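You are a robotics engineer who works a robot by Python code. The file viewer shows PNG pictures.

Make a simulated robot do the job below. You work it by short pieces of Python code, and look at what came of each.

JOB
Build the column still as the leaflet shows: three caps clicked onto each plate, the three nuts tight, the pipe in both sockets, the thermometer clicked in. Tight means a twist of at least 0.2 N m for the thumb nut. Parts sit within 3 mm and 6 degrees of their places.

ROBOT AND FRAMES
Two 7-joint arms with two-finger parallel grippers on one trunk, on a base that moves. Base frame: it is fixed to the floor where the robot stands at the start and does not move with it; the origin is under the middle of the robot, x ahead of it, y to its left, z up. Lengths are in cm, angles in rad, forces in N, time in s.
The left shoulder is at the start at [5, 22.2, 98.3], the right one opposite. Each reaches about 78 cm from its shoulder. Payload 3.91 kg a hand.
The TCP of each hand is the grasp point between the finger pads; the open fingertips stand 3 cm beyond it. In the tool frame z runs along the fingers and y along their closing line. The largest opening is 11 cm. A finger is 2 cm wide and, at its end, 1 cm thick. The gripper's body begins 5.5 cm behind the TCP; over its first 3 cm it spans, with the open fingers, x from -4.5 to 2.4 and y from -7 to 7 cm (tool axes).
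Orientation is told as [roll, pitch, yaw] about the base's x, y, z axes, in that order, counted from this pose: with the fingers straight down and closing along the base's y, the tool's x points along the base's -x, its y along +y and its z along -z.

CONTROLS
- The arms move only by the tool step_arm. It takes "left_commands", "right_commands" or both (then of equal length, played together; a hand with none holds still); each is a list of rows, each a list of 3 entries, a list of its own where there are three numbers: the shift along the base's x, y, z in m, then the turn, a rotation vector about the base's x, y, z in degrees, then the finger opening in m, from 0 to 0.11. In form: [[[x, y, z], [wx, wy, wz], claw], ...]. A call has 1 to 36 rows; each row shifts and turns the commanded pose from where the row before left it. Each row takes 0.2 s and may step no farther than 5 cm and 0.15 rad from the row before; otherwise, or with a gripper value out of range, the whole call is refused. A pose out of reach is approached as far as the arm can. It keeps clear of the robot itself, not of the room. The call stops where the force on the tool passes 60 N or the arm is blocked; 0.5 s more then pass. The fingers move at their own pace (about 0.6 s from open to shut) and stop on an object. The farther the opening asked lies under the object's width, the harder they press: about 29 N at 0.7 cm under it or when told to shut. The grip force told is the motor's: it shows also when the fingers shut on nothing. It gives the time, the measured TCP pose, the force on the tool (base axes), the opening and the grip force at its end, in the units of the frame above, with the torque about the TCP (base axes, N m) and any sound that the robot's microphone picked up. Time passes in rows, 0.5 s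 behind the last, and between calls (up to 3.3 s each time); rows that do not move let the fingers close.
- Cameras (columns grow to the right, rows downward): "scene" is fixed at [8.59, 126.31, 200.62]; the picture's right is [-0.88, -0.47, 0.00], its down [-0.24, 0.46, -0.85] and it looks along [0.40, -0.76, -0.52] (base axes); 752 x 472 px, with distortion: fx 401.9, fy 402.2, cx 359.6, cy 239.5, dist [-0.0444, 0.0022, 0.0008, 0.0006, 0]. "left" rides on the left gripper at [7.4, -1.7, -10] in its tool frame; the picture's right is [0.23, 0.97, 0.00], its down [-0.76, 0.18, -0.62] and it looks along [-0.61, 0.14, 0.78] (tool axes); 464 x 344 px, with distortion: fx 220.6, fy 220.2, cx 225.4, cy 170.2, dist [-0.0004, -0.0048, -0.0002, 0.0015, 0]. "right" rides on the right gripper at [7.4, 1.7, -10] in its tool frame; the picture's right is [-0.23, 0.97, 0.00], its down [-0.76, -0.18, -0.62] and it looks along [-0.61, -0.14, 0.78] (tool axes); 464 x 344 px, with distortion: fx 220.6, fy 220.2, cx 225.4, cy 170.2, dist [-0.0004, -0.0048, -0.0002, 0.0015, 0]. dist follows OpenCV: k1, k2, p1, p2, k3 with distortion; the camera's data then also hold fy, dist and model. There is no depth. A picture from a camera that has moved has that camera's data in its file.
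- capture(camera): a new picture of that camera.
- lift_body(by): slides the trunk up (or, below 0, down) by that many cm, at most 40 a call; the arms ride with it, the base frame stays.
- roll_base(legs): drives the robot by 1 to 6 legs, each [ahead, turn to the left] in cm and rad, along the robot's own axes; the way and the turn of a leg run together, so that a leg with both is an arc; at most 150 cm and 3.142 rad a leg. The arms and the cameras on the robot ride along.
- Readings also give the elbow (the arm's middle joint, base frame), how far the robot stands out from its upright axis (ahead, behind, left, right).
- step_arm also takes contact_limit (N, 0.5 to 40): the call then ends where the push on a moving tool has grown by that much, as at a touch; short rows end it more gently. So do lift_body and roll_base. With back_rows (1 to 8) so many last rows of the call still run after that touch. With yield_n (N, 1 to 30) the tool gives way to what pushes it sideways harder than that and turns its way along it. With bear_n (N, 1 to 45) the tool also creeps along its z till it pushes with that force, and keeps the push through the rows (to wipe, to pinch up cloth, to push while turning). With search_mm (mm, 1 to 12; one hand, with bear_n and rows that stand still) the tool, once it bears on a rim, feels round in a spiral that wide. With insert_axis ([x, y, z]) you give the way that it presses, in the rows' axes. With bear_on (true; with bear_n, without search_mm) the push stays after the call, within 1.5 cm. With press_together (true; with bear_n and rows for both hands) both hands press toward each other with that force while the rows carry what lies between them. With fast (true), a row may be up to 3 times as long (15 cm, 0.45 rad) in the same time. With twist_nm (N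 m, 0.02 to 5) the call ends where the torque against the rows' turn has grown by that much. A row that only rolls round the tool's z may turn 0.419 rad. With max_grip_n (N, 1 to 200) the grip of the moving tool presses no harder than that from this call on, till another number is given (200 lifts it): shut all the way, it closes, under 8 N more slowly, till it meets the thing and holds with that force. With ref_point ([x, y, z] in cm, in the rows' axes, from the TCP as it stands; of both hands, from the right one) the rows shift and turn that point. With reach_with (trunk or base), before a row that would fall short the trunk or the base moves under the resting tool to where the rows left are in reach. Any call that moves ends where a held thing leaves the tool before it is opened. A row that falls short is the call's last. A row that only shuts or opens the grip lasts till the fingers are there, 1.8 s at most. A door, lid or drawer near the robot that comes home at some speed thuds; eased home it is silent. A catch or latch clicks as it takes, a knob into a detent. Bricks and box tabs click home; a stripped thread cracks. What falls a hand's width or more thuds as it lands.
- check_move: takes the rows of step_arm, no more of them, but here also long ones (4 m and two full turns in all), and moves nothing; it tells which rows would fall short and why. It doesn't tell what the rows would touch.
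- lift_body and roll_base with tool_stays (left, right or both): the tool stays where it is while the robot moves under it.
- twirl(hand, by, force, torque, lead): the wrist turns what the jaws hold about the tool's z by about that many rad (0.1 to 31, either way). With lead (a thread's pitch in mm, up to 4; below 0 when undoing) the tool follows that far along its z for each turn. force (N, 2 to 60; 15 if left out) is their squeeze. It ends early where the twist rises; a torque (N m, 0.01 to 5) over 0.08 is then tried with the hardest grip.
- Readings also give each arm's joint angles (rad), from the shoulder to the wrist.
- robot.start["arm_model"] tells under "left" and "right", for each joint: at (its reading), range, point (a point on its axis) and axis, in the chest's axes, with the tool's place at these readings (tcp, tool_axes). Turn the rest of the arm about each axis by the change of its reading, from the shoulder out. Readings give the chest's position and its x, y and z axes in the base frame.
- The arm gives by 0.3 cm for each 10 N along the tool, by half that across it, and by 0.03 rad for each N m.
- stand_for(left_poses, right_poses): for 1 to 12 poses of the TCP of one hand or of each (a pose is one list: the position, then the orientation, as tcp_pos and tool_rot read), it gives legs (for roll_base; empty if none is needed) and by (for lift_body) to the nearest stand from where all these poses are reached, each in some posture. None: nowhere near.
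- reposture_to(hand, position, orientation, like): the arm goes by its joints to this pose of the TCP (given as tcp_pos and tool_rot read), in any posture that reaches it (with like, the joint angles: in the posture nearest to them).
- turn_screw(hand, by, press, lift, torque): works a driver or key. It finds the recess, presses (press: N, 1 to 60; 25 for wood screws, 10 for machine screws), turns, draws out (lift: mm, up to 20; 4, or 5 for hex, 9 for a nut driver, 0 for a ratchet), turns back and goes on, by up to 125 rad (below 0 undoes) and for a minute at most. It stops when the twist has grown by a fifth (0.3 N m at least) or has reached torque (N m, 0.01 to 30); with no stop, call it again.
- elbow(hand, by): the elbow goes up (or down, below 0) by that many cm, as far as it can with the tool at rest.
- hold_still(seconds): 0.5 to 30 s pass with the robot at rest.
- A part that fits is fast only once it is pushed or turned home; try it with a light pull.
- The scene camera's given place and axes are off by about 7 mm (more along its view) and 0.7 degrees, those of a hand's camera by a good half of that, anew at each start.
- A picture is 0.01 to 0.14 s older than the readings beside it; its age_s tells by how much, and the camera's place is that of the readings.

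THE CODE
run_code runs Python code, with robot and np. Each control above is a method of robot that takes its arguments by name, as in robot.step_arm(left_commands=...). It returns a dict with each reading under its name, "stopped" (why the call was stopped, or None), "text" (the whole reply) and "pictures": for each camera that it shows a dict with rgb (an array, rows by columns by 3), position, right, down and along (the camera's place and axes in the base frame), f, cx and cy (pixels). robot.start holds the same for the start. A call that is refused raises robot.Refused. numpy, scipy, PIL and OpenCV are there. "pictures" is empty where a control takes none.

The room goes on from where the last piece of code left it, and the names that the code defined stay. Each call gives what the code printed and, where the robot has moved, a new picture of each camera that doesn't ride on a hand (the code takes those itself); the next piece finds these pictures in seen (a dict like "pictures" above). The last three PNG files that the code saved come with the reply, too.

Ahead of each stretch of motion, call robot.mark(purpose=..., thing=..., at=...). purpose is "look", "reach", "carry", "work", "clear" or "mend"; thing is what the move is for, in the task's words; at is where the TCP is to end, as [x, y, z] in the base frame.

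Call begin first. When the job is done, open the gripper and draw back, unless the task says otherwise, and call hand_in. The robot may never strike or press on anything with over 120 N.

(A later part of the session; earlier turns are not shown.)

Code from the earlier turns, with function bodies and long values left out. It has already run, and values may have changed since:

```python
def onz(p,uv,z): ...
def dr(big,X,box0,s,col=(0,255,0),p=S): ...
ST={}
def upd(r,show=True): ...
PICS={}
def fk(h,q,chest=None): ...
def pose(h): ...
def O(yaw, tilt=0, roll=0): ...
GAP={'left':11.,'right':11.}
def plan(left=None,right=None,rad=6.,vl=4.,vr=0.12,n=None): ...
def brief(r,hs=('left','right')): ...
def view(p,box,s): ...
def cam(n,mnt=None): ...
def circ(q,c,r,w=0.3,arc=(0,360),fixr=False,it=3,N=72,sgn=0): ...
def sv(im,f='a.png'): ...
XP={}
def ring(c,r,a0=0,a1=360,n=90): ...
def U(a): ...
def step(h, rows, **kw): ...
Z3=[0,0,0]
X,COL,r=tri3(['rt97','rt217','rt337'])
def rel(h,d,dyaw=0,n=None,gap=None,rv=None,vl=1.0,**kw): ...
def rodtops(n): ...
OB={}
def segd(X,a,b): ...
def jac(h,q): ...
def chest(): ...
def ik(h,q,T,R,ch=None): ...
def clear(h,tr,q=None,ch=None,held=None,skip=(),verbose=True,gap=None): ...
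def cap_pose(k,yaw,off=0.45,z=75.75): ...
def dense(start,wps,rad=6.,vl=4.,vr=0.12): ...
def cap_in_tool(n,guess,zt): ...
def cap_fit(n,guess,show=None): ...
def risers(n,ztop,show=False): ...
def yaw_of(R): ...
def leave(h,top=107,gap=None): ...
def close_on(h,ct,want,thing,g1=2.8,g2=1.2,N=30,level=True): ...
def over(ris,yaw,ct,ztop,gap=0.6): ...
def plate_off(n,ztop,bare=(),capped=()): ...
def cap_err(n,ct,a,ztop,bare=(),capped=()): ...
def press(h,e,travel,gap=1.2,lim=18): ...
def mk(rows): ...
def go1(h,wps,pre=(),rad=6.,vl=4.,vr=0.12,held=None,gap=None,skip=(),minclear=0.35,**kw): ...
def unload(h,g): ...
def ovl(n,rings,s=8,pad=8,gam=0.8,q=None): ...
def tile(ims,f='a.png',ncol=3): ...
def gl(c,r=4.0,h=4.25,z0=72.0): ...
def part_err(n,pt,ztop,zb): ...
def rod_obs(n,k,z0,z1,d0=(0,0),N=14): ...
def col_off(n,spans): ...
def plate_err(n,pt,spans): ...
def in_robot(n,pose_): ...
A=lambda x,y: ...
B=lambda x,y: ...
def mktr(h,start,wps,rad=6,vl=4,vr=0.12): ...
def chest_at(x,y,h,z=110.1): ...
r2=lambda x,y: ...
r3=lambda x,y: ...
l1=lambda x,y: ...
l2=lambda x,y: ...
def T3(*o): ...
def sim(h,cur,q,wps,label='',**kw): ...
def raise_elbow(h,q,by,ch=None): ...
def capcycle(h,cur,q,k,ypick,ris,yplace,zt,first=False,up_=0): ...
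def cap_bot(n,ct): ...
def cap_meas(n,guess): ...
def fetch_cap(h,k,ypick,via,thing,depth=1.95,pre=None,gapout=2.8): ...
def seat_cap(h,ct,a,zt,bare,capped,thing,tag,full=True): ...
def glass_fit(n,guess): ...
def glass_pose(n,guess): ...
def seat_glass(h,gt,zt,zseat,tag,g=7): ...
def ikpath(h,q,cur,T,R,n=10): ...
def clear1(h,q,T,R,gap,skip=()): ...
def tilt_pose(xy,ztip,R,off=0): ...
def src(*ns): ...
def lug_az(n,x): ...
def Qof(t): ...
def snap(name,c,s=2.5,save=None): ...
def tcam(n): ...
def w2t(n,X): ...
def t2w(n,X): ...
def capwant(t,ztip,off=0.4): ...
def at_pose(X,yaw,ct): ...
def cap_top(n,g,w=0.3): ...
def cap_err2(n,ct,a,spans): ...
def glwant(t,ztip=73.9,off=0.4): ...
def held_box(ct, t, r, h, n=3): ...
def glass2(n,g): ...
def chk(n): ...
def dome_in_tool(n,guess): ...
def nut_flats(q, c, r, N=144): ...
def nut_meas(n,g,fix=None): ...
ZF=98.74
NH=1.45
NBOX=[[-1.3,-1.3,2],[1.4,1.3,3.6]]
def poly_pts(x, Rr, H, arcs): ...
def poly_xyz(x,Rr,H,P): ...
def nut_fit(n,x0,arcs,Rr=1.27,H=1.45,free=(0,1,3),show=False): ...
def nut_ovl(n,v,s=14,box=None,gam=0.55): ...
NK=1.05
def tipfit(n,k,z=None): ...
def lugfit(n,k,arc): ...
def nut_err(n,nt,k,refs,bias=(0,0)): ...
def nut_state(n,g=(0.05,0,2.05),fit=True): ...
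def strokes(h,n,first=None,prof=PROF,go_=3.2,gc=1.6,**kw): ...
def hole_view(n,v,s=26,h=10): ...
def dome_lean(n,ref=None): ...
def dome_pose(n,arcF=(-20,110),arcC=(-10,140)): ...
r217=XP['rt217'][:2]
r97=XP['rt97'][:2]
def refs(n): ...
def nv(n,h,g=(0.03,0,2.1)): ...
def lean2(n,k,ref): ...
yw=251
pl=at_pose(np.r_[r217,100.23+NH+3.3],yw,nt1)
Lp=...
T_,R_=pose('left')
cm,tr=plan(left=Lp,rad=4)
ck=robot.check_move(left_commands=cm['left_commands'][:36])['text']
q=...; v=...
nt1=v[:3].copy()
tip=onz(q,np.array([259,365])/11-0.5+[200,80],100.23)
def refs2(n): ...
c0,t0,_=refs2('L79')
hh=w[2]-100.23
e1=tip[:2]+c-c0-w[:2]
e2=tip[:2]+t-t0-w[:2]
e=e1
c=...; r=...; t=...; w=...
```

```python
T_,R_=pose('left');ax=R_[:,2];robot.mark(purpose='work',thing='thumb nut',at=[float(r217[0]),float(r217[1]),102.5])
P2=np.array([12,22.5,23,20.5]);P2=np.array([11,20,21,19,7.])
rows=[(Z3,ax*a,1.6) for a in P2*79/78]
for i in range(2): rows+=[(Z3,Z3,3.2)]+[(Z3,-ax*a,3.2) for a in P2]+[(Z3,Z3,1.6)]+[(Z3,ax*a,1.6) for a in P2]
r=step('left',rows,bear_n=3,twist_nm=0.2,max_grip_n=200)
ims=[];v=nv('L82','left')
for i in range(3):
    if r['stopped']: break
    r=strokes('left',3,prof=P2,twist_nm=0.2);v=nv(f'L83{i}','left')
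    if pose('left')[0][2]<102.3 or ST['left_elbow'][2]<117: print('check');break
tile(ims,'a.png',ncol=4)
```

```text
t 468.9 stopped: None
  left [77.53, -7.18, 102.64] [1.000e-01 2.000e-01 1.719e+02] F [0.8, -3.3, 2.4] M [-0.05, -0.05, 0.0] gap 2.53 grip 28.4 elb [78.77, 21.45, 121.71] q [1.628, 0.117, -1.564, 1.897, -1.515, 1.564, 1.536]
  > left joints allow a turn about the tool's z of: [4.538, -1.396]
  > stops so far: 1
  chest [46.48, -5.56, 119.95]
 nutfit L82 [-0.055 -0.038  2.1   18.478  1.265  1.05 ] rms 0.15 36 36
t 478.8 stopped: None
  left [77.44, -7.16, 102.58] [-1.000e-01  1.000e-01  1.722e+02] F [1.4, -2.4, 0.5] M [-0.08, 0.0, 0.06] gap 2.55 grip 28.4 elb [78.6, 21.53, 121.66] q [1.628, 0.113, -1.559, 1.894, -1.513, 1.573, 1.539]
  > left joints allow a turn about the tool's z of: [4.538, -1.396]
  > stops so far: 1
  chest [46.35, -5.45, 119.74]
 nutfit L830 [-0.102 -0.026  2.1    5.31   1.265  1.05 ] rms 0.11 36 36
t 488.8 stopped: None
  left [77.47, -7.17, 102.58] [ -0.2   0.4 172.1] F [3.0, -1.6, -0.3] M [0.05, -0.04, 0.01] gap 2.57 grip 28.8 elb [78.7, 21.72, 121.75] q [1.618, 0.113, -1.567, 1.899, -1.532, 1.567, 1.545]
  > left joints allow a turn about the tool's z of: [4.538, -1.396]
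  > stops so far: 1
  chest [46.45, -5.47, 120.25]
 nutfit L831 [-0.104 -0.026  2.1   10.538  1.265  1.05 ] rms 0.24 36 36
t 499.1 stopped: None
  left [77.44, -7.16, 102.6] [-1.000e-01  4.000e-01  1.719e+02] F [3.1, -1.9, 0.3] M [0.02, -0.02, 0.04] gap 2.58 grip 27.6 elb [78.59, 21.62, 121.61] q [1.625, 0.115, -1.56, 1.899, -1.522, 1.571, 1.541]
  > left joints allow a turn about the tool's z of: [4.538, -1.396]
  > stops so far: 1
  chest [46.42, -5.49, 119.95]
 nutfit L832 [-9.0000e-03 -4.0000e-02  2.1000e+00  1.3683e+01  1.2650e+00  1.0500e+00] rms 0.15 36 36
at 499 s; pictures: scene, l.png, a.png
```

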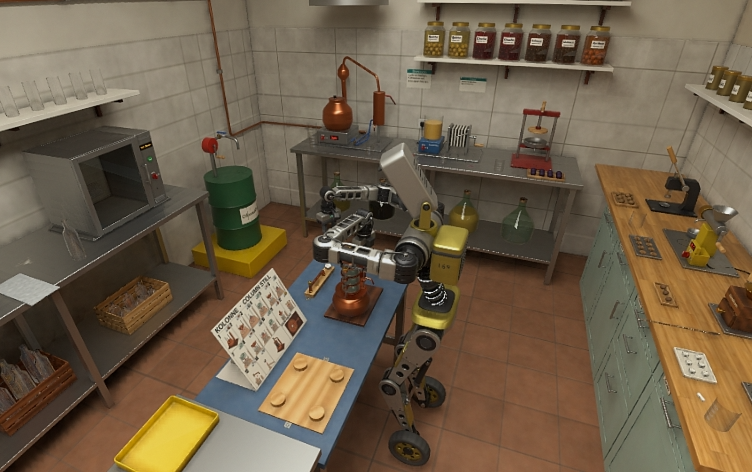

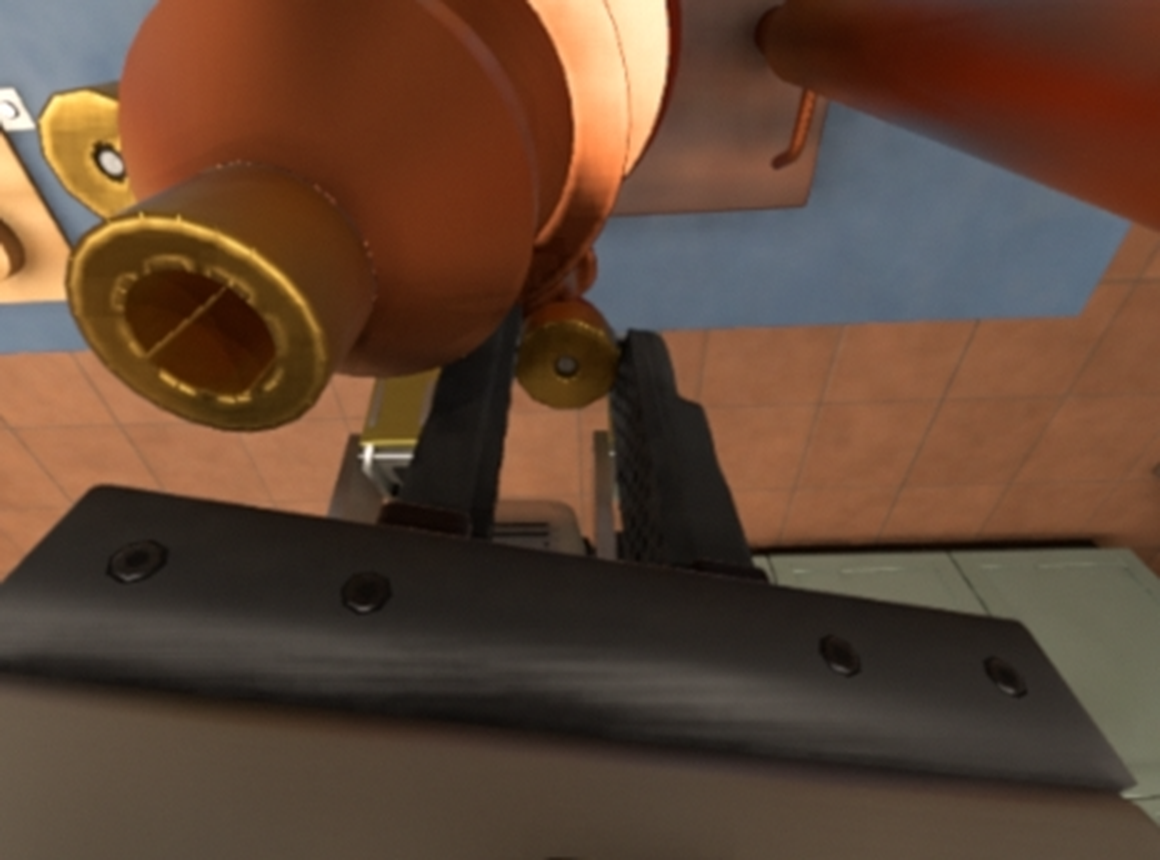

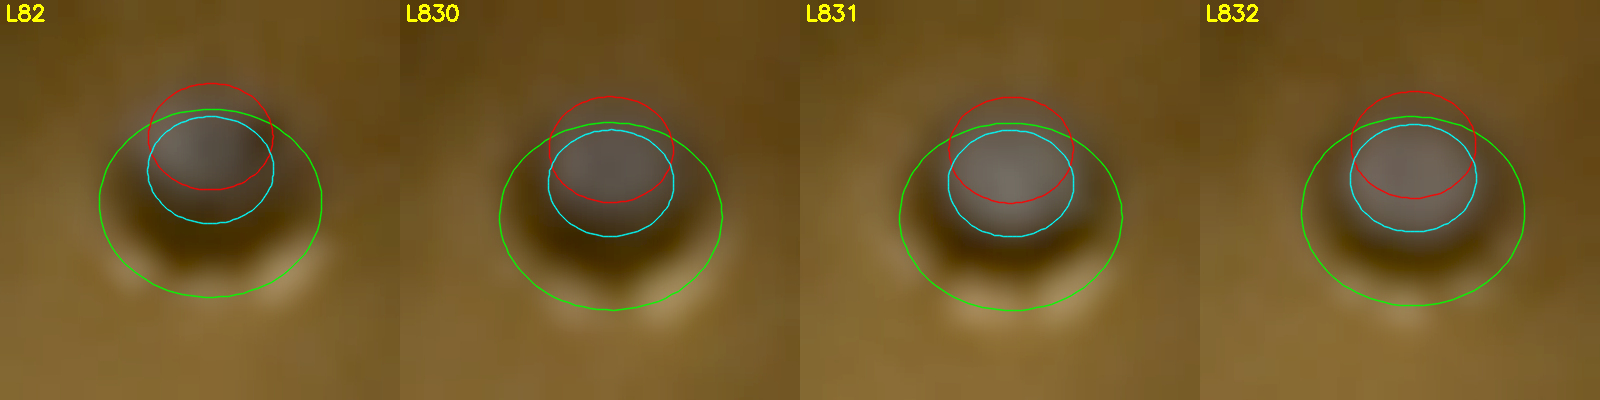

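```python
def lean3(n,ref):
    q=cam(n);fo=circ(q,[82.25,-3.5,107.92],1.05,0.25);fo=circ(q,fo[0],fo[1],0.12);t=tipfit(n,ref);s_=fo[0][:2]-t[0];print(n,'socket-ref',s_.round(3),round(fo[1],3),'ref',t[0].round(3),t[1]);return s_
s0=np.mean([lean3(n,'rt97') for n in('L82','L830','L831','L832')],0)
ims=[]
r=strokes('left',2,first=np.array([0,0.03,-0.05]),prof=P2,twist_nm=0.2)
for i in range(3):
    if r['stopped']: break
    r=strokes('left',2,prof=P2,twist_nm=0.2);v=nv(f'L84{i}','left')
    if r['stopped']: break
    s_=lean3(f'L84{i}','rt97')
    if np.linalg.norm(s_-s0)>0.11: print('leaning',s_-s0);break
tile(ims,'a.png',ncol=4)
```

```text
L82 socket-ref [82.213 -3.535] 1.071 ref [0.064 0.128] 0.212
L830 socket-ref [82.205 -3.53 ] 1.082 ref [0.003 0.067] 0.212
L831 socket-ref [82.224 -3.532] 1.065 ref [-0.     0.096] 0.209
L832 socket-ref [82.223 -3.532] 1.065 ref [-0.006  0.102] 0.21
t 506.1 stopped: None
  left [77.56, -7.15, 102.44] [-1.00e-01  2.00e-01  1.72e+02] F [4.0, -3.5, 0.3] M [-0.15, -0.07, -0.02] gap 2.54 grip 27.1 elb [78.72, 21.58, 121.38] q [1.616, 0.115, -1.555, 1.895, -1.527, 1.576, 1.538]
  > left joints allow a turn about the tool's z of: [4.538, -1.396]
  > stops so far: 1
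  chest [46.44, -5.49, 119.95]
t 513.0 stopped: None
  left [77.55, -7.15, 102.45] [-1.000e-01  6.000e-01  1.721e+02] F [4.3, -5.0, 1.2] M [-0.03, -0.07, 0.01] gap 2.4 grip 24.5 elb [78.33, 21.95, 121.34] q [1.609, 0.115, -1.548, 1.901, -1.536, 1.585, 1.543]
  > left joints allow a turn about the tool's z of: [4.538, -1.396]
  > stops so far: 1
  chest [46.46, -5.52, 119.95]
 nutfit L840 [-0.089 -0.051  2.1    5.359  1.265  1.05 ] rms 0.22 36 36
L840 socket-ref [82.213 -3.525] 1.061 ref [0.002 0.082] 0.206
t 520.6 stopped: None
  left [77.6, -7.23, 102.46] [1.000e-01 2.000e-01 1.721e+02] F [1.7, -4.5, 0.5] M [-0.15, -0.02, 0.03] gap 2.55 grip 27.4 elb [78.57, 21.71, 120.74] q [1.6, 0.115, -1.541, 1.897, -1.534, 1.592, 1.541]
  > left joints allow a turn about the tool's z of: [4.538, -1.396]
  > stops so far: 1
  chest [46.42, -5.5, 119.95]
 nutfit L841 [ 0.02  -0.054  2.1    2.496  1.265  1.05 ] rms 0.2 36 36
L841 socket-ref [82.213 -3.531] 1.063 ref [0.048 0.01 ] 0.209
t 528.2 stopped: None
  left [77.57, -7.09, 102.49] [-1.000e-01  4.000e-01  1.726e+02] F [2.6, -2.9, 0.3] M [-0.18, -0.07, 0.1] gap 2.44 grip 24.0 elb [78.72, 21.63, 120.83] q [1.597, 0.115, -1.541, 1.899, -1.543, 1.595, 1.552]
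  > left joints allow a turn about the tool's z of: [4.538, -1.396]
  > stops so far: 1
  chest [46.42, -5.49, 119.95]
 nutfit L842 [-0.031 -0.041  2.1   23.527  1.265  1.05 ] rms 0.16 36 36
L842 socket-ref [82.161 -3.589] 1.066 ref [0.033 0.158] 0.213
at 528 s; pictures: scene, l.png, a.png
```

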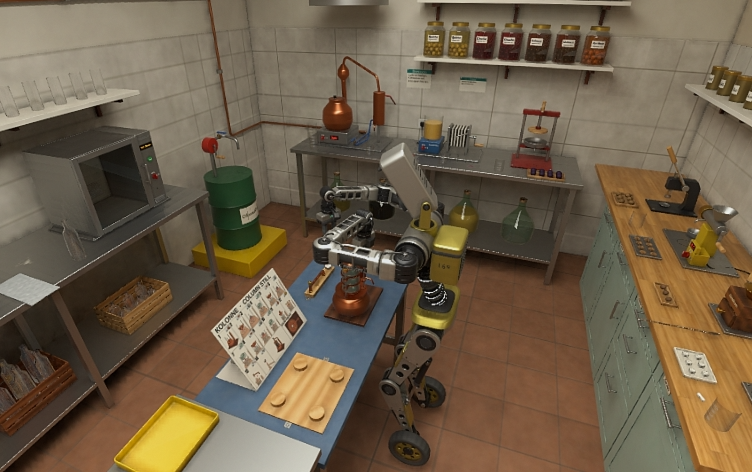

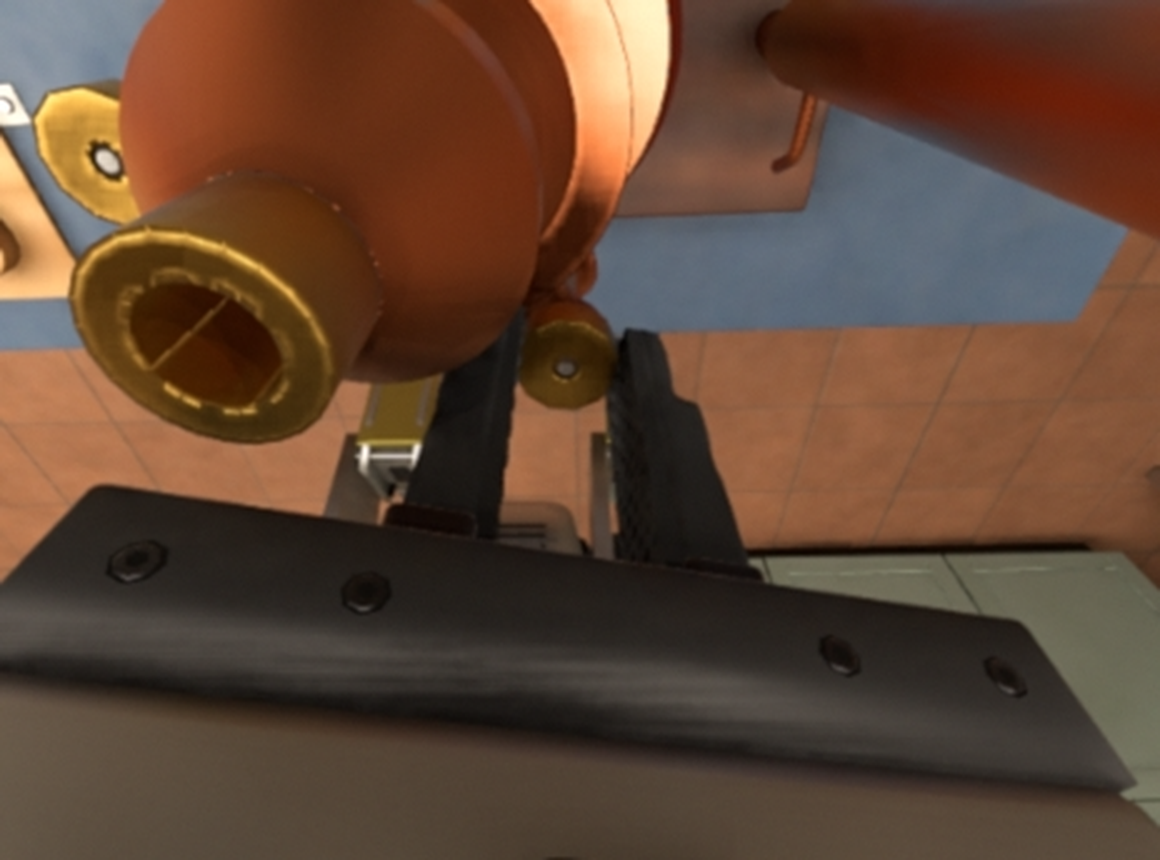

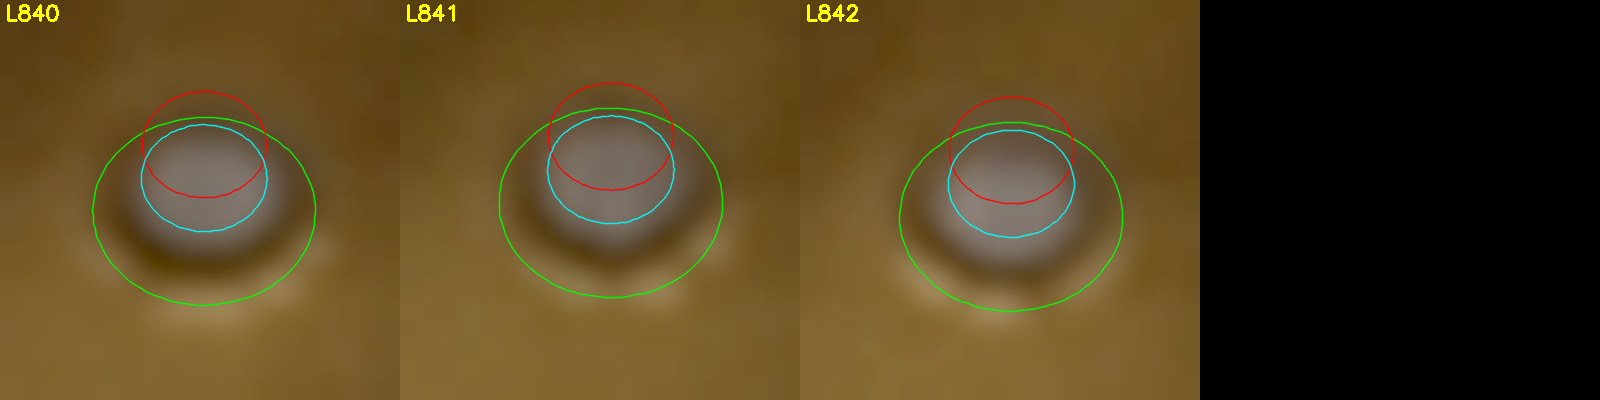

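```python
ims=[]
for i in range(2):
    r=strokes('left',1,first=np.array([0.04,-0.05,0]) if i==0 else None,prof=P2,twist_nm=0.25);v=nv(f'L85{i}','left')
    try: s_=lean3(f'L85{i}','rt97');print('lean',s_-s0)
    except Exception as ex: print(ex)
    if r['stopped'] or np.linalg.norm(s_-s0)>0.13: break
```

```text
t 532.0 stopped: None
  left [77.58, -7.24, 102.49] [-1.000e-01  2.000e-01  1.723e+02] F [2.3, -0.7, 0.3] M [-0.14, 0.02, 0.15] gap 2.57 grip 26.3 elb [78.61, 21.62, 120.74] q [1.595, 0.113, -1.538, 1.894, -1.539, 1.599, 1.543]
  > left joints allow a turn about the tool's z of: [4.538, -1.396]
  > stops so far: 1
  chest [46.4, -5.48, 119.95]
 nutfit L850 [ 0.026 -0.053  2.1   12.218  1.265  1.05 ] rms 0.3 36 36
L850 socket-ref [82.156 -3.598] 1.055 ref [0.055 0.028] 0.212
lean [-0.05986817 -0.06563264]
t 535.4 stopped: None
  left [77.47, -7.18, 102.49] [-1.000e-01 -1.000e-01  1.723e+02] F [0.6, -4.1, 1.1] M [-0.13, 0.0, 0.25] gap 2.57 grip 29.3 elb [78.7, 21.52, 120.54] q [1.593, 0.113, -1.534, 1.892, -1.536, 1.602, 1.545]
  > left joints allow a turn about the tool's z of: [4.538, -1.396]
  > stops so far: 1
  chest [46.39, -5.5, 119.95]
 nutfit L851 [ 0.162 -0.067  2.1   15.379  1.265  1.05 ] rms 0.25 36 36
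L851 socket-ref [82.16  -3.604] 1.03 ref [ 0.071 -0.013] 0.212
lean [-0.05580359 -0.07218783]
at 535 s; pictures: scene, l.png
```

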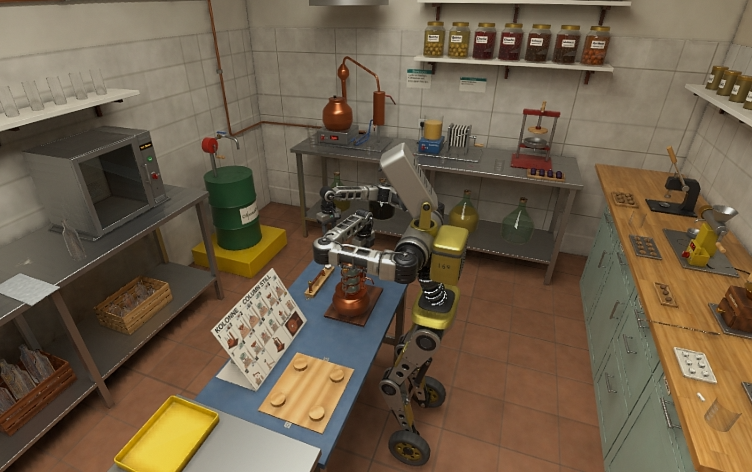

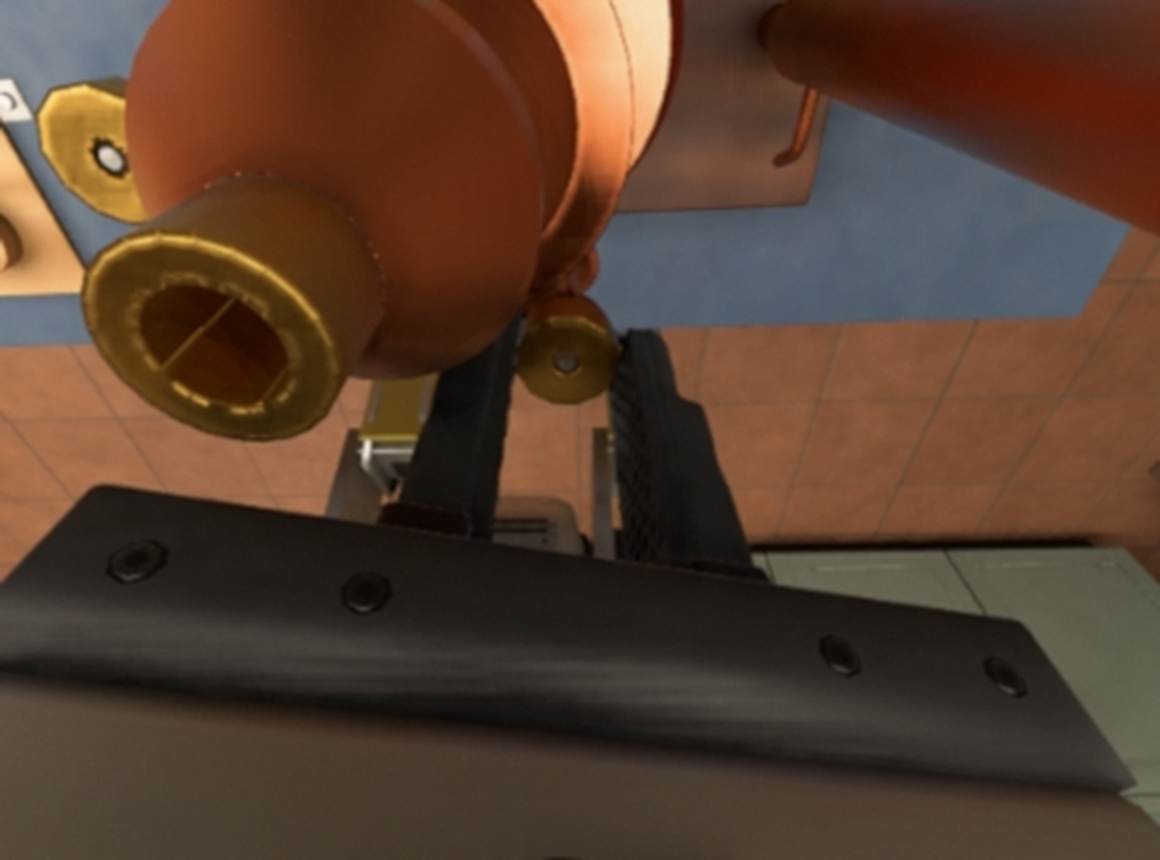

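```python
def regrip(h,prof,first=Z3):
    ax=pose(h)[1][:,2]
    return step(h,[(Z3,Z3,3.2),(np.array(first),-ax*5,3.2)]+[(Z3,-ax*a,3.2) for a in np.array(prof)*(sum(prof)-5)/sum(prof)]+[(Z3,Z3,0.8),(Z3,Z3,0.8)])
def tighten(h,ang,lim,per=6.5):
    ax=pose(h)[1][:,2];n=int(np.ceil(ang/per))
    return step(h,[(Z3,ax*ang/n,0.8)]*n,twist_nm=lim)
regrip('left',[18,22,22,16],first=[0,-0.03,-0.05])
r=tighten('left',78,0.36)
ims=[];v=nv('L86','left')
```

```text
t 538.1 stopped: None
  left [77.45, -7.13, 102.46] [  -0.3    0.3 -110. ] F [0.4, 0.5, 0.4] M [0.02, -0.01, 0.06] gap 2.57 grip 29.0 elb [78.58, 21.91, 121.39] q [1.609, 0.112, -1.548, 1.892, -1.525, 1.59, 2.901]
  > left_mean force: [-0.35, 0.66, -0.27]
  > right_mean force: [0.0, 0.49, 0.27]
  > left joints allow a turn about the tool's z of: [5.76, -0.698]
  > stops so far: 1
  chest [46.39, -5.45, 119.95]
t 539.4 stopped: stopped in row 5 (left hand): the torque grew by the amount asked; the commanded pose is now the measured one
  left [77.46, -7.14, 102.46] [  -0.3    0.  -126.6] F [-1.0, -0.2, -0.2] M [-0.02, -0.01, 0.08] gap 2.46 grip 29.3 elb [78.6, 21.69, 120.79] q [1.604, 0.113, -1.545, 1.89, -1.527, 1.593, 2.606]
  > left joints allow a turn about the tool's z of: [5.585, -0.349]
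  > stops so far: 1
  > stopped in row 5 (left hand): the torque grew by the amount asked; the commanded pose is now the measured one
  chest [46.39, -5.45, 119.95]
 nutfit L86 [ 0.164 -0.082  2.1   17.233  1.265  1.05 ] rms 0.18 36 36
at 539 s; pictures: scene, l.png
```

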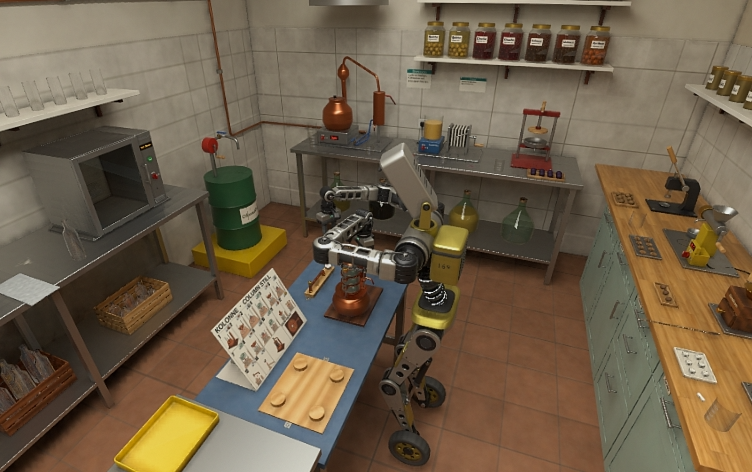

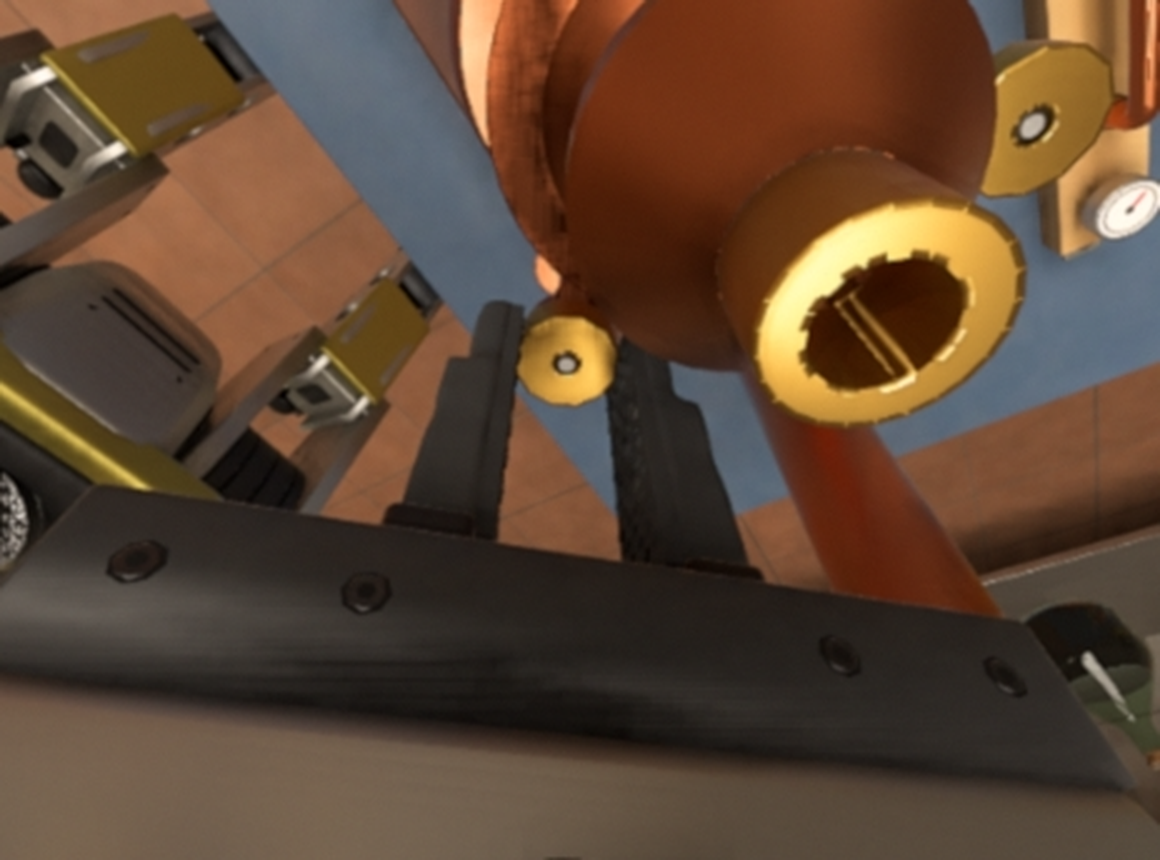

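```python
T_,R_=pose('left');y0=yaw_of(R_)%360;GAP['left']=3.4
def arc(az,yw,z,R=6.3): return (np.r_[COL[:2]+R*U(az)[:2],z],O(yw),3.6)
tg=np.r_[r97,102.45]
L=[(T_+[0,0,1.7],R_,3.4),arc(195,212,104.6,6.8),arc(157,185,104.8,7),arc(120,157,104.6,6.8),(np.r_[r97,104.1],O(141.3),3.5),(tg,O(141.3),3.3)]
OB['nut217']=(np.vstack([ring(np.r_[r217,z],1.32,n=16) for z in(99.2,100.2)]),0)
robot.mark(purpose='reach',thing='thumb nut',at=tg.tolist())
cm,tr=plan(left=L,rad=1.5,vl=2.5);clear('left',tr['left'],skip=('table',));print(len(cm['left_commands']))
r=go1('left',L,pre=[(Z3,Z3,3.4)],rad=1.5,vl=2.5,skip=('table',))
def axis_err(n,k):
    t=tipfit(n,k);e=XP[k][:2]+t[0]-PICS[n]['T'][:2]-(PICS[n]['R']@[0,0,2.2])[:2];print('tip',t,'axis err',e.round(3));return e
p=snap('L87','left');e=axis_err('L87','rt97')
```

```text
left clear {'domeon': (0.4, 17), 'nut97': (0.4, 17), 'nut217': (0.4, 1), 'rt217': (0.9, 4), 'stack': (1.1, 17), 'rt97': (1.2, 14), 'cond': (5.0, 0)} ikerr 0.0001 q [ 1.54  0.43 -1.49  1.97 -1.57  1.64  0.76] elbow [ 75.7  30.6 119.4]
18
left clear {'domeon': (0.4, 17), 'nut97': (0.4, 17), 'nut217': (0.4, 1), 'rt217': (0.9, 4), 'stack': (1.1, 17), 'rt97': (1.2, 14), 'cond': (5.0, 0)} ikerr 0.0001 q [ 1.54  0.43 -1.49  1.97 -1.57  1.64  0.76] elbow [ 75.7  30.6 119.4]
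t 543.9 stopped: None
  left [81.64, 2.44, 102.41] [0.00e+00 1.00e-01 1.41e+02] F [-0.6, 0.8, 0.1] M [-0.01, 0.01, 0.0] gap 3.35 grip 0.0 elb [75.6, 30.73, 118.82] q [1.539, 0.431, -1.482, 1.972, -1.569, 1.653, 0.757]
  > left joints allow a turn about the tool's z of: [3.665, -2.269]
  > stops so far: 1
  chest [46.39, -5.46, 119.95]
tip (array([0.03267161, 0.12388624]), np.float64(0.271), 0.012) axis err [-0.091  0.057]
at 544 s; pictures: scene, l.png
```

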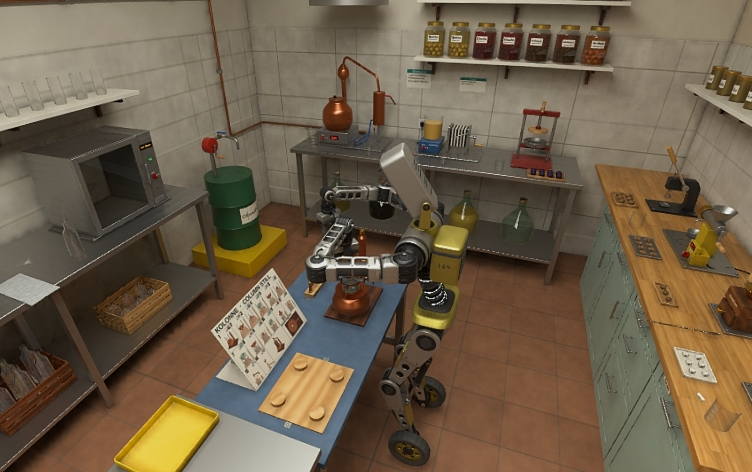

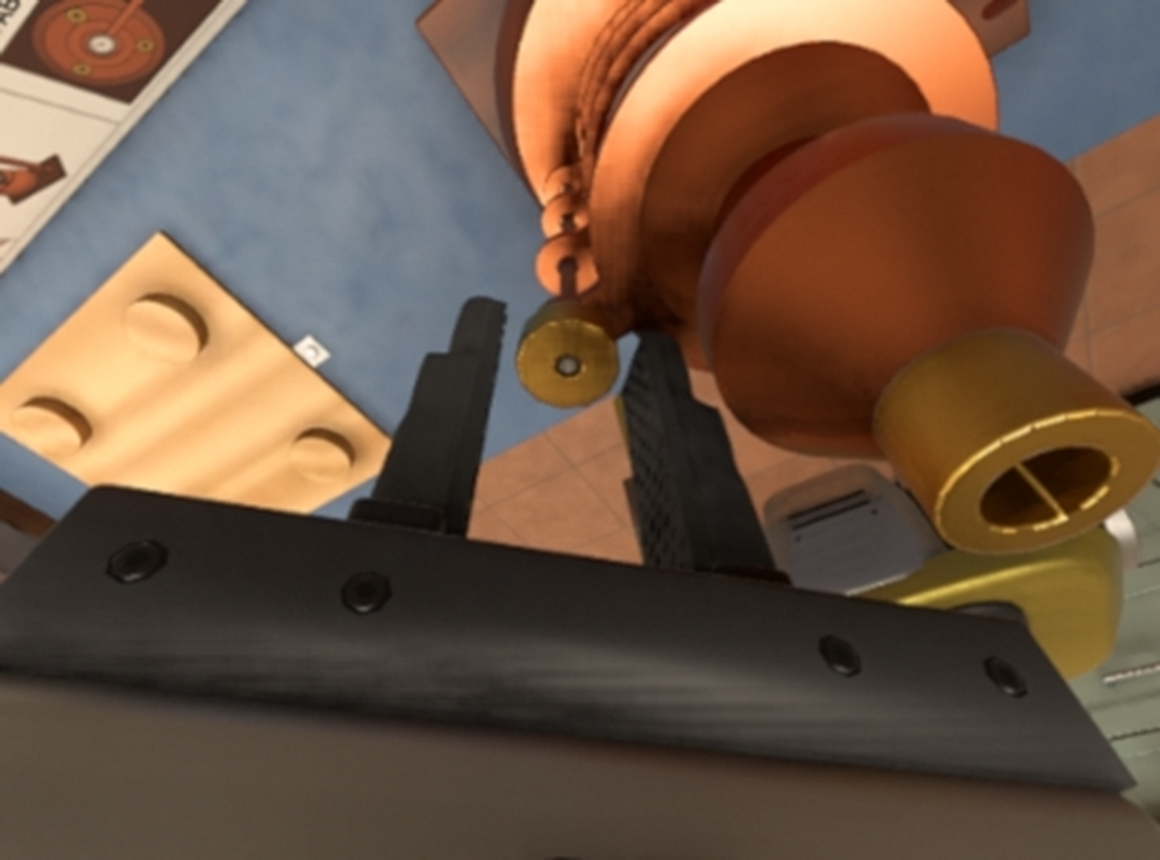

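```python
robot.mark(purpose='work',thing='thumb nut',at=tg.tolist())
step('left',[([e[0]*0.9,e[1]*0.5,0],Z3,3.0),(Z3,Z3,0.8),(Z3,Z3,0.8)])
for i in range(3):
    r=tighten('left',89,0.35,per=9)
    ims=[];v=nv(f'L88{i}','left')
    if r['stopped']: break
    print('lean',lean3(f'L88{i}','rt337'))
    if i<2: regrip('left',[21,23,23,22])
```

```text
t 544.8 stopped: None
  left [81.61, 2.41, 102.4] [0.00e+00 1.00e-01 1.41e+02] F [1.7, -2.4, 0.2] M [0.0, 0.03, 0.01] gap 2.43 grip 29.1 elb [75.6, 30.73, 118.82] q [1.539, 0.431, -1.48, 1.976, -1.569, 1.651, 0.759]
  > left_mean force: [1.48, -2.23, 0.16]
  > right_mean force: [-0.07, -0.05, 0.07]
  > left joints allow a turn about the tool's z of: [3.665, -2.269]
  > stops so far: 1
  chest [46.41, -5.48, 119.95]
t 547.2 stopped: None
  left [81.35, 2.35, 102.48] [-0.1  0.3 52.4] F [-0.3, -3.5, 0.0] M [0.03, -0.03, 0.1] gap 2.43 grip 29.2 elb [75.5, 30.48, 118.83] q [1.527, 0.433, -1.47, 1.976, -1.571, 1.658, -0.789]
  > left joints allow a turn about the tool's z of: [2.094, -3.665]
  > stops so far: 1
  chest [46.38, -5.49, 119.95]
 nutfit L880 [ 0.092 -0.048  2.1    5.61   1.265  1.05 ] rms 0.24 36 36
L880 socket-ref [82.061 -3.587] 1.067 ref [-0.045 -0.011] 0.211
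lean [82.06119569 -3.58688506]
t 549.5 stopped: None
  left [81.42, 2.47, 102.58] [ 3.000e-01 -1.000e-01  1.414e+02] F [-1.1, 0.3, -0.4] M [-0.05, 0.0, 0.02] gap 2.43 grip 29.1 elb [75.52, 30.63, 119.09] q [1.518, 0.433, -1.47, 1.977, -1.581, 1.66, 0.764]
  > left_mean force: [-0.31, -0.32, 0.26]
  > right_mean force: [0.21, -0.05, 0.02]
  > left joints allow a turn about the tool's z of: [3.665, -2.269]
  > stops so far: 1
  chest [46.47, -5.41, 120.19]
t 551.9 stopped: None
  left [81.35, 2.46, 102.45] [ 0.1  0.  52.1] F [3.7, -1.1, 0.8] M [0.04, 0.04, 0.14] gap 2.43 grip 28.7 elb [76.04, 30.39, 118.71] q [1.515, 0.431, -1.468, 1.976, -1.587, 1.667, -0.794]
  > left joints allow a turn about the tool's z of: [2.094, -3.665]
  > stops so far: 1
  chest [46.52, -5.43, 120.19]
 nutfit L881 [ 0.215 -0.048  2.1    1.947  1.265  1.05 ] rms 0.18 36 36
L881 socket-ref [82.434 -3.423] 1.098 ref [-0.043 -0.008] 0.26
lean [82.4336751  -3.42313681]
t 554.4 stopped: None
  left [81.4, 2.52, 102.42] [0.000e+00 1.000e-01 1.412e+02] F [0.4, 0.0, -0.2] M [-0.05, 0.04, 0.01] gap 2.43 grip 28.4 elb [75.41, 30.72, 119.1] q [1.541, 0.433, -1.482, 1.979, -1.566, 1.651, 0.764]
  > left_mean force: [-0.41, -0.23, 0.58]
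  > right_mean force: [-0.36, 0.0, -0.11]
  > left joints allow a turn about the tool's z of: [3.665, -2.269]
  > stops so far: 1
  chest [46.52, -5.51, 119.85]
t 555.8 stopped: stopped in row 5 (left hand): the torque grew by the amount asked; the commanded pose is now the measured one
  left [81.44, 2.54, 102.41] [-1.000e-01  0.000e+00  1.125e+02] F [0.6, 0.6, 1.3] M [-0.01, -0.04, 0.08] gap 2.46 grip 29.1 elb [75.72, 30.53, 118.95] q [1.536, 0.433, -1.477, 1.977, -1.569, 1.656, 0.262]
  > left joints allow a turn about the tool's z of: [3.142, -2.618]
  > stops so far: 1
  > stopped in row 5 (left hand): the torque grew by the amount asked; the commanded pose is now the measured one
  chest [46.52, -5.51, 119.85]
 nutfit L882 [ 0.224 -0.061  2.1    6.649  1.265  1.05 ] rms 0.17 36 36
at 556 s; pictures: scene, l.png
```

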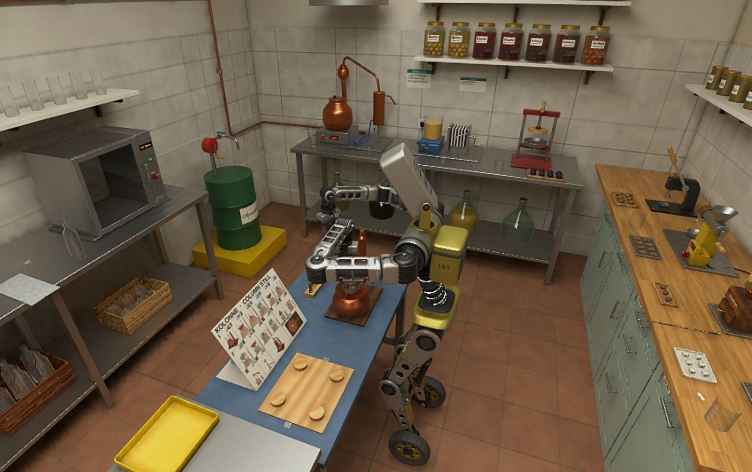

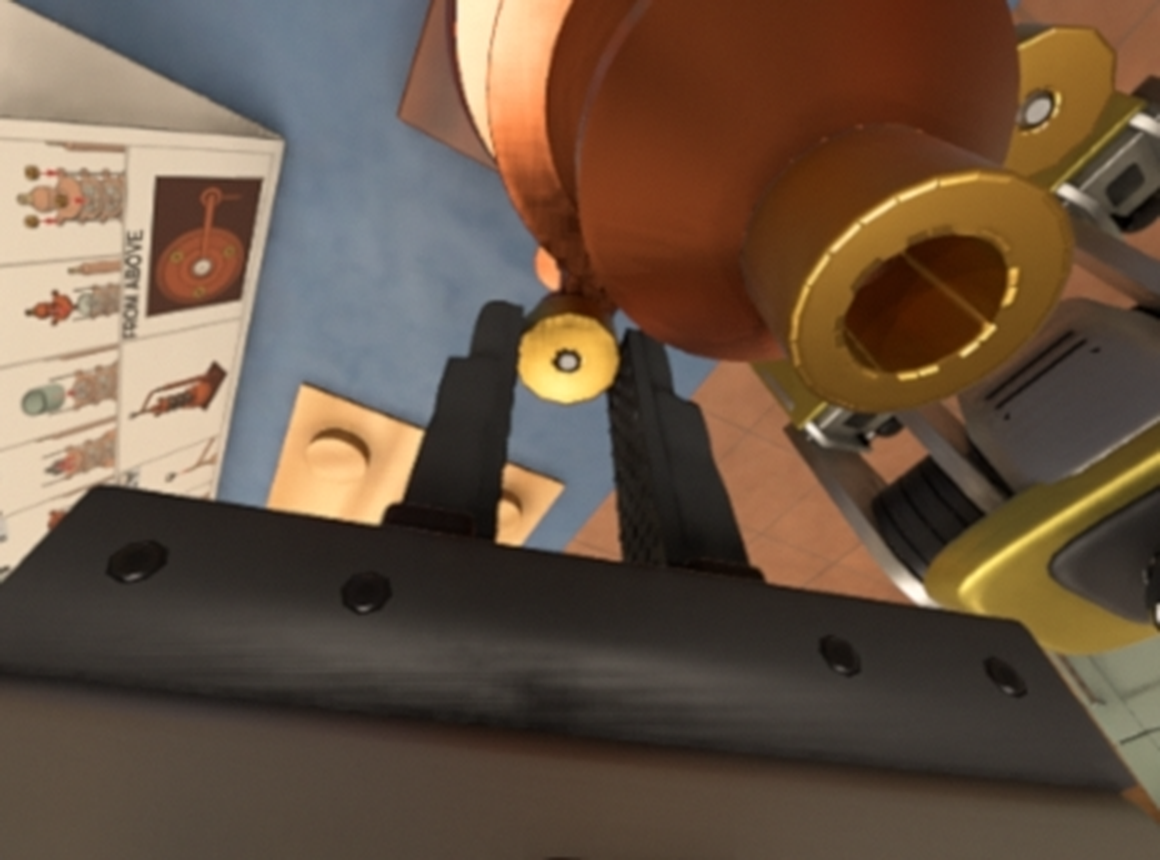

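```python
lean3('L882','rt217');lean3('L86','rt337');lean3('L881','rt97');lean3('L880','rt97');lean3('L882','rt97')
tile([view(PICS[n],(0,0,280,200),2.6) for n in('L770','L880','L881')],'a.png',ncol=2)
```

```text
L882 socket-ref [82.176 -3.535] 1.051 ref [0.058 0.037] 0.205
L86 socket-ref [82.078 -3.482] 1.01 ref [-0.076  0.059] 0.211
L881 socket-ref [82.469 -3.457] 1.098 ref [-0.079  0.026] 0.27
L880 socket-ref [82.043 -3.662] 1.067 ref [-0.027  0.064] 0.27
L882 socket-ref [82.251 -3.547] 1.051 ref [-0.017  0.049] 0.268
at 556 s; pictures: a.png
```

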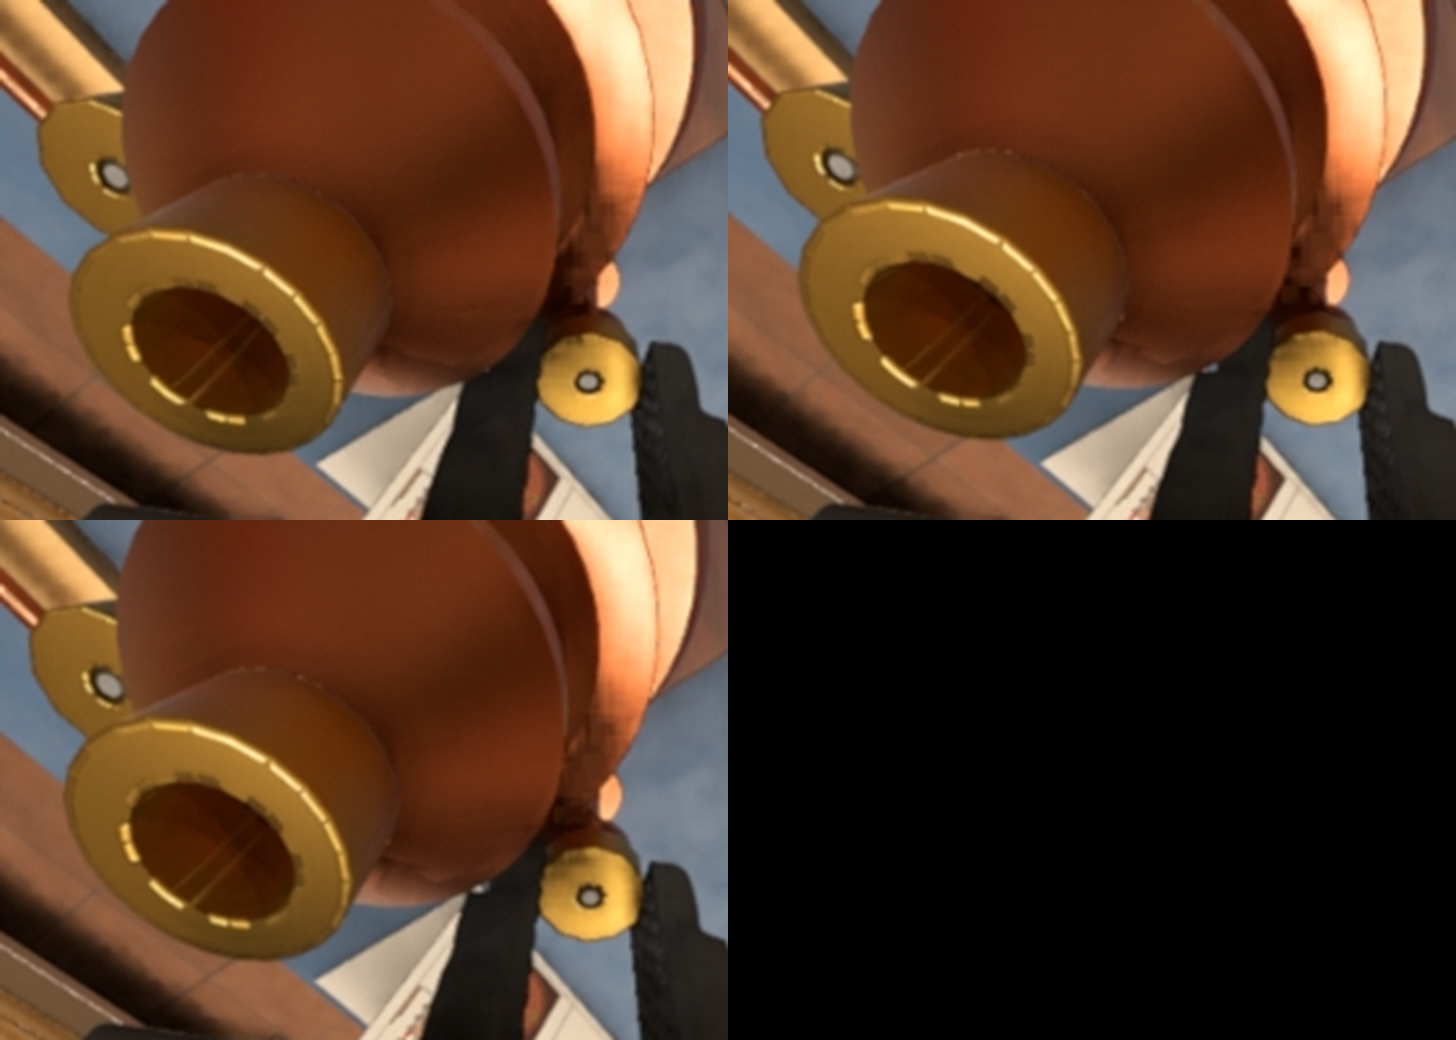

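```python
T_,R_=pose('left');GAP['left']=3.4;waitL=np.array([77,21,106.])
robot.mark(purpose='clear',thing='thumb nut',at=waitL.tolist())
r=go1('left',[(T_+[0,0.3,1.8],R_,3.4),(T_+[-1,5,3],O(110),3.6),(waitL,O(105),4)],pre=[(Z3,Z3,3.4)],rad=2,skip=('table',))
r337=XP['rt337'][:2];tg=np.r_[r337+[-0.03,0],102.42]
L=[(np.r_[r337+[4,-2.5],105.2],O(10),3.6),(np.r_[r337+[0.2,-0.1],104.3],O(18.5),3.5),(tg,O(18.5),3.3)]
robot.mark(purpose='reach',thing='thumb nut',at=tg.tolist())
r=go1('right',L,rad=2,vl=2.5,skip=('table',))
p=snap('R87','right');e=axis_err('R87','rt337');lean3('R87','rt97')
```

```text
left clear {'nut97': (0.3, 0), 'domeon': (0.7, 0), 'rt97': (1.3, 0), 'stack': (1.4, 0)} ikerr 0.0001 q [ 1.56  1.13 -1.35  2.26 -1.44  1.73 -0.27] elbow [ 61.   44.5 120.1]
t 558.6 stopped: None
  left [76.98, 20.91, 106.15] [-2.000e-01  1.000e-01  1.048e+02] F [0.6, -0.4, -0.2] M [-0.01, -0.01, 0.0] gap 4.02 grip 0.1 elb [61.17, 44.77, 119.92] q [1.538, 1.119, -1.325, 2.265, -1.447, 1.744, -0.262]
  > left joints allow a turn about the tool's z of: [2.618, -3.142]
  > stops so far: 1
  chest [46.52, -5.51, 119.85]
right clear {'nut337': (0.3, 9), 'domeon': (0.4, 9), 'rt337': (1.0, 7), 'stack': (1.1, 9), 'cond': (5.4, 9), 'nut97': (5.7, 9)} ikerr 0.0002 q [ 1.47  0.4  -1.4   1.77 -1.64  1.72 -2.  ] elbow [ 82.7 -33.9 117.4]
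t 561.2 stopped: None
  right [87.74, -5.81, 102.38] [ 0.2  0.1 18.3] F [1.4, -0.1, 0.9] M [-0.01, 0.01, 0.01] gap 3.26 grip 0.0 elb [82.54, -33.9, 116.75] q [1.485, 0.398, -1.388, 1.766, -1.616, 1.73, -2.002]
  > right joints allow a turn about the tool's z of: [5.061, -0.873]
  > stops so far: 1
  chest [46.36, -5.35, 118.92]
tip (array([ 0.01788358, -0.10110842]), np.float64(0.204), 0.004) axis err [ 0.091 -0.16 ]
R87 socket-ref [82.106 -3.593] 1.06 ref [-0.035 -0.052] 0.209
at 561 s; pictures: scene, r.png
```

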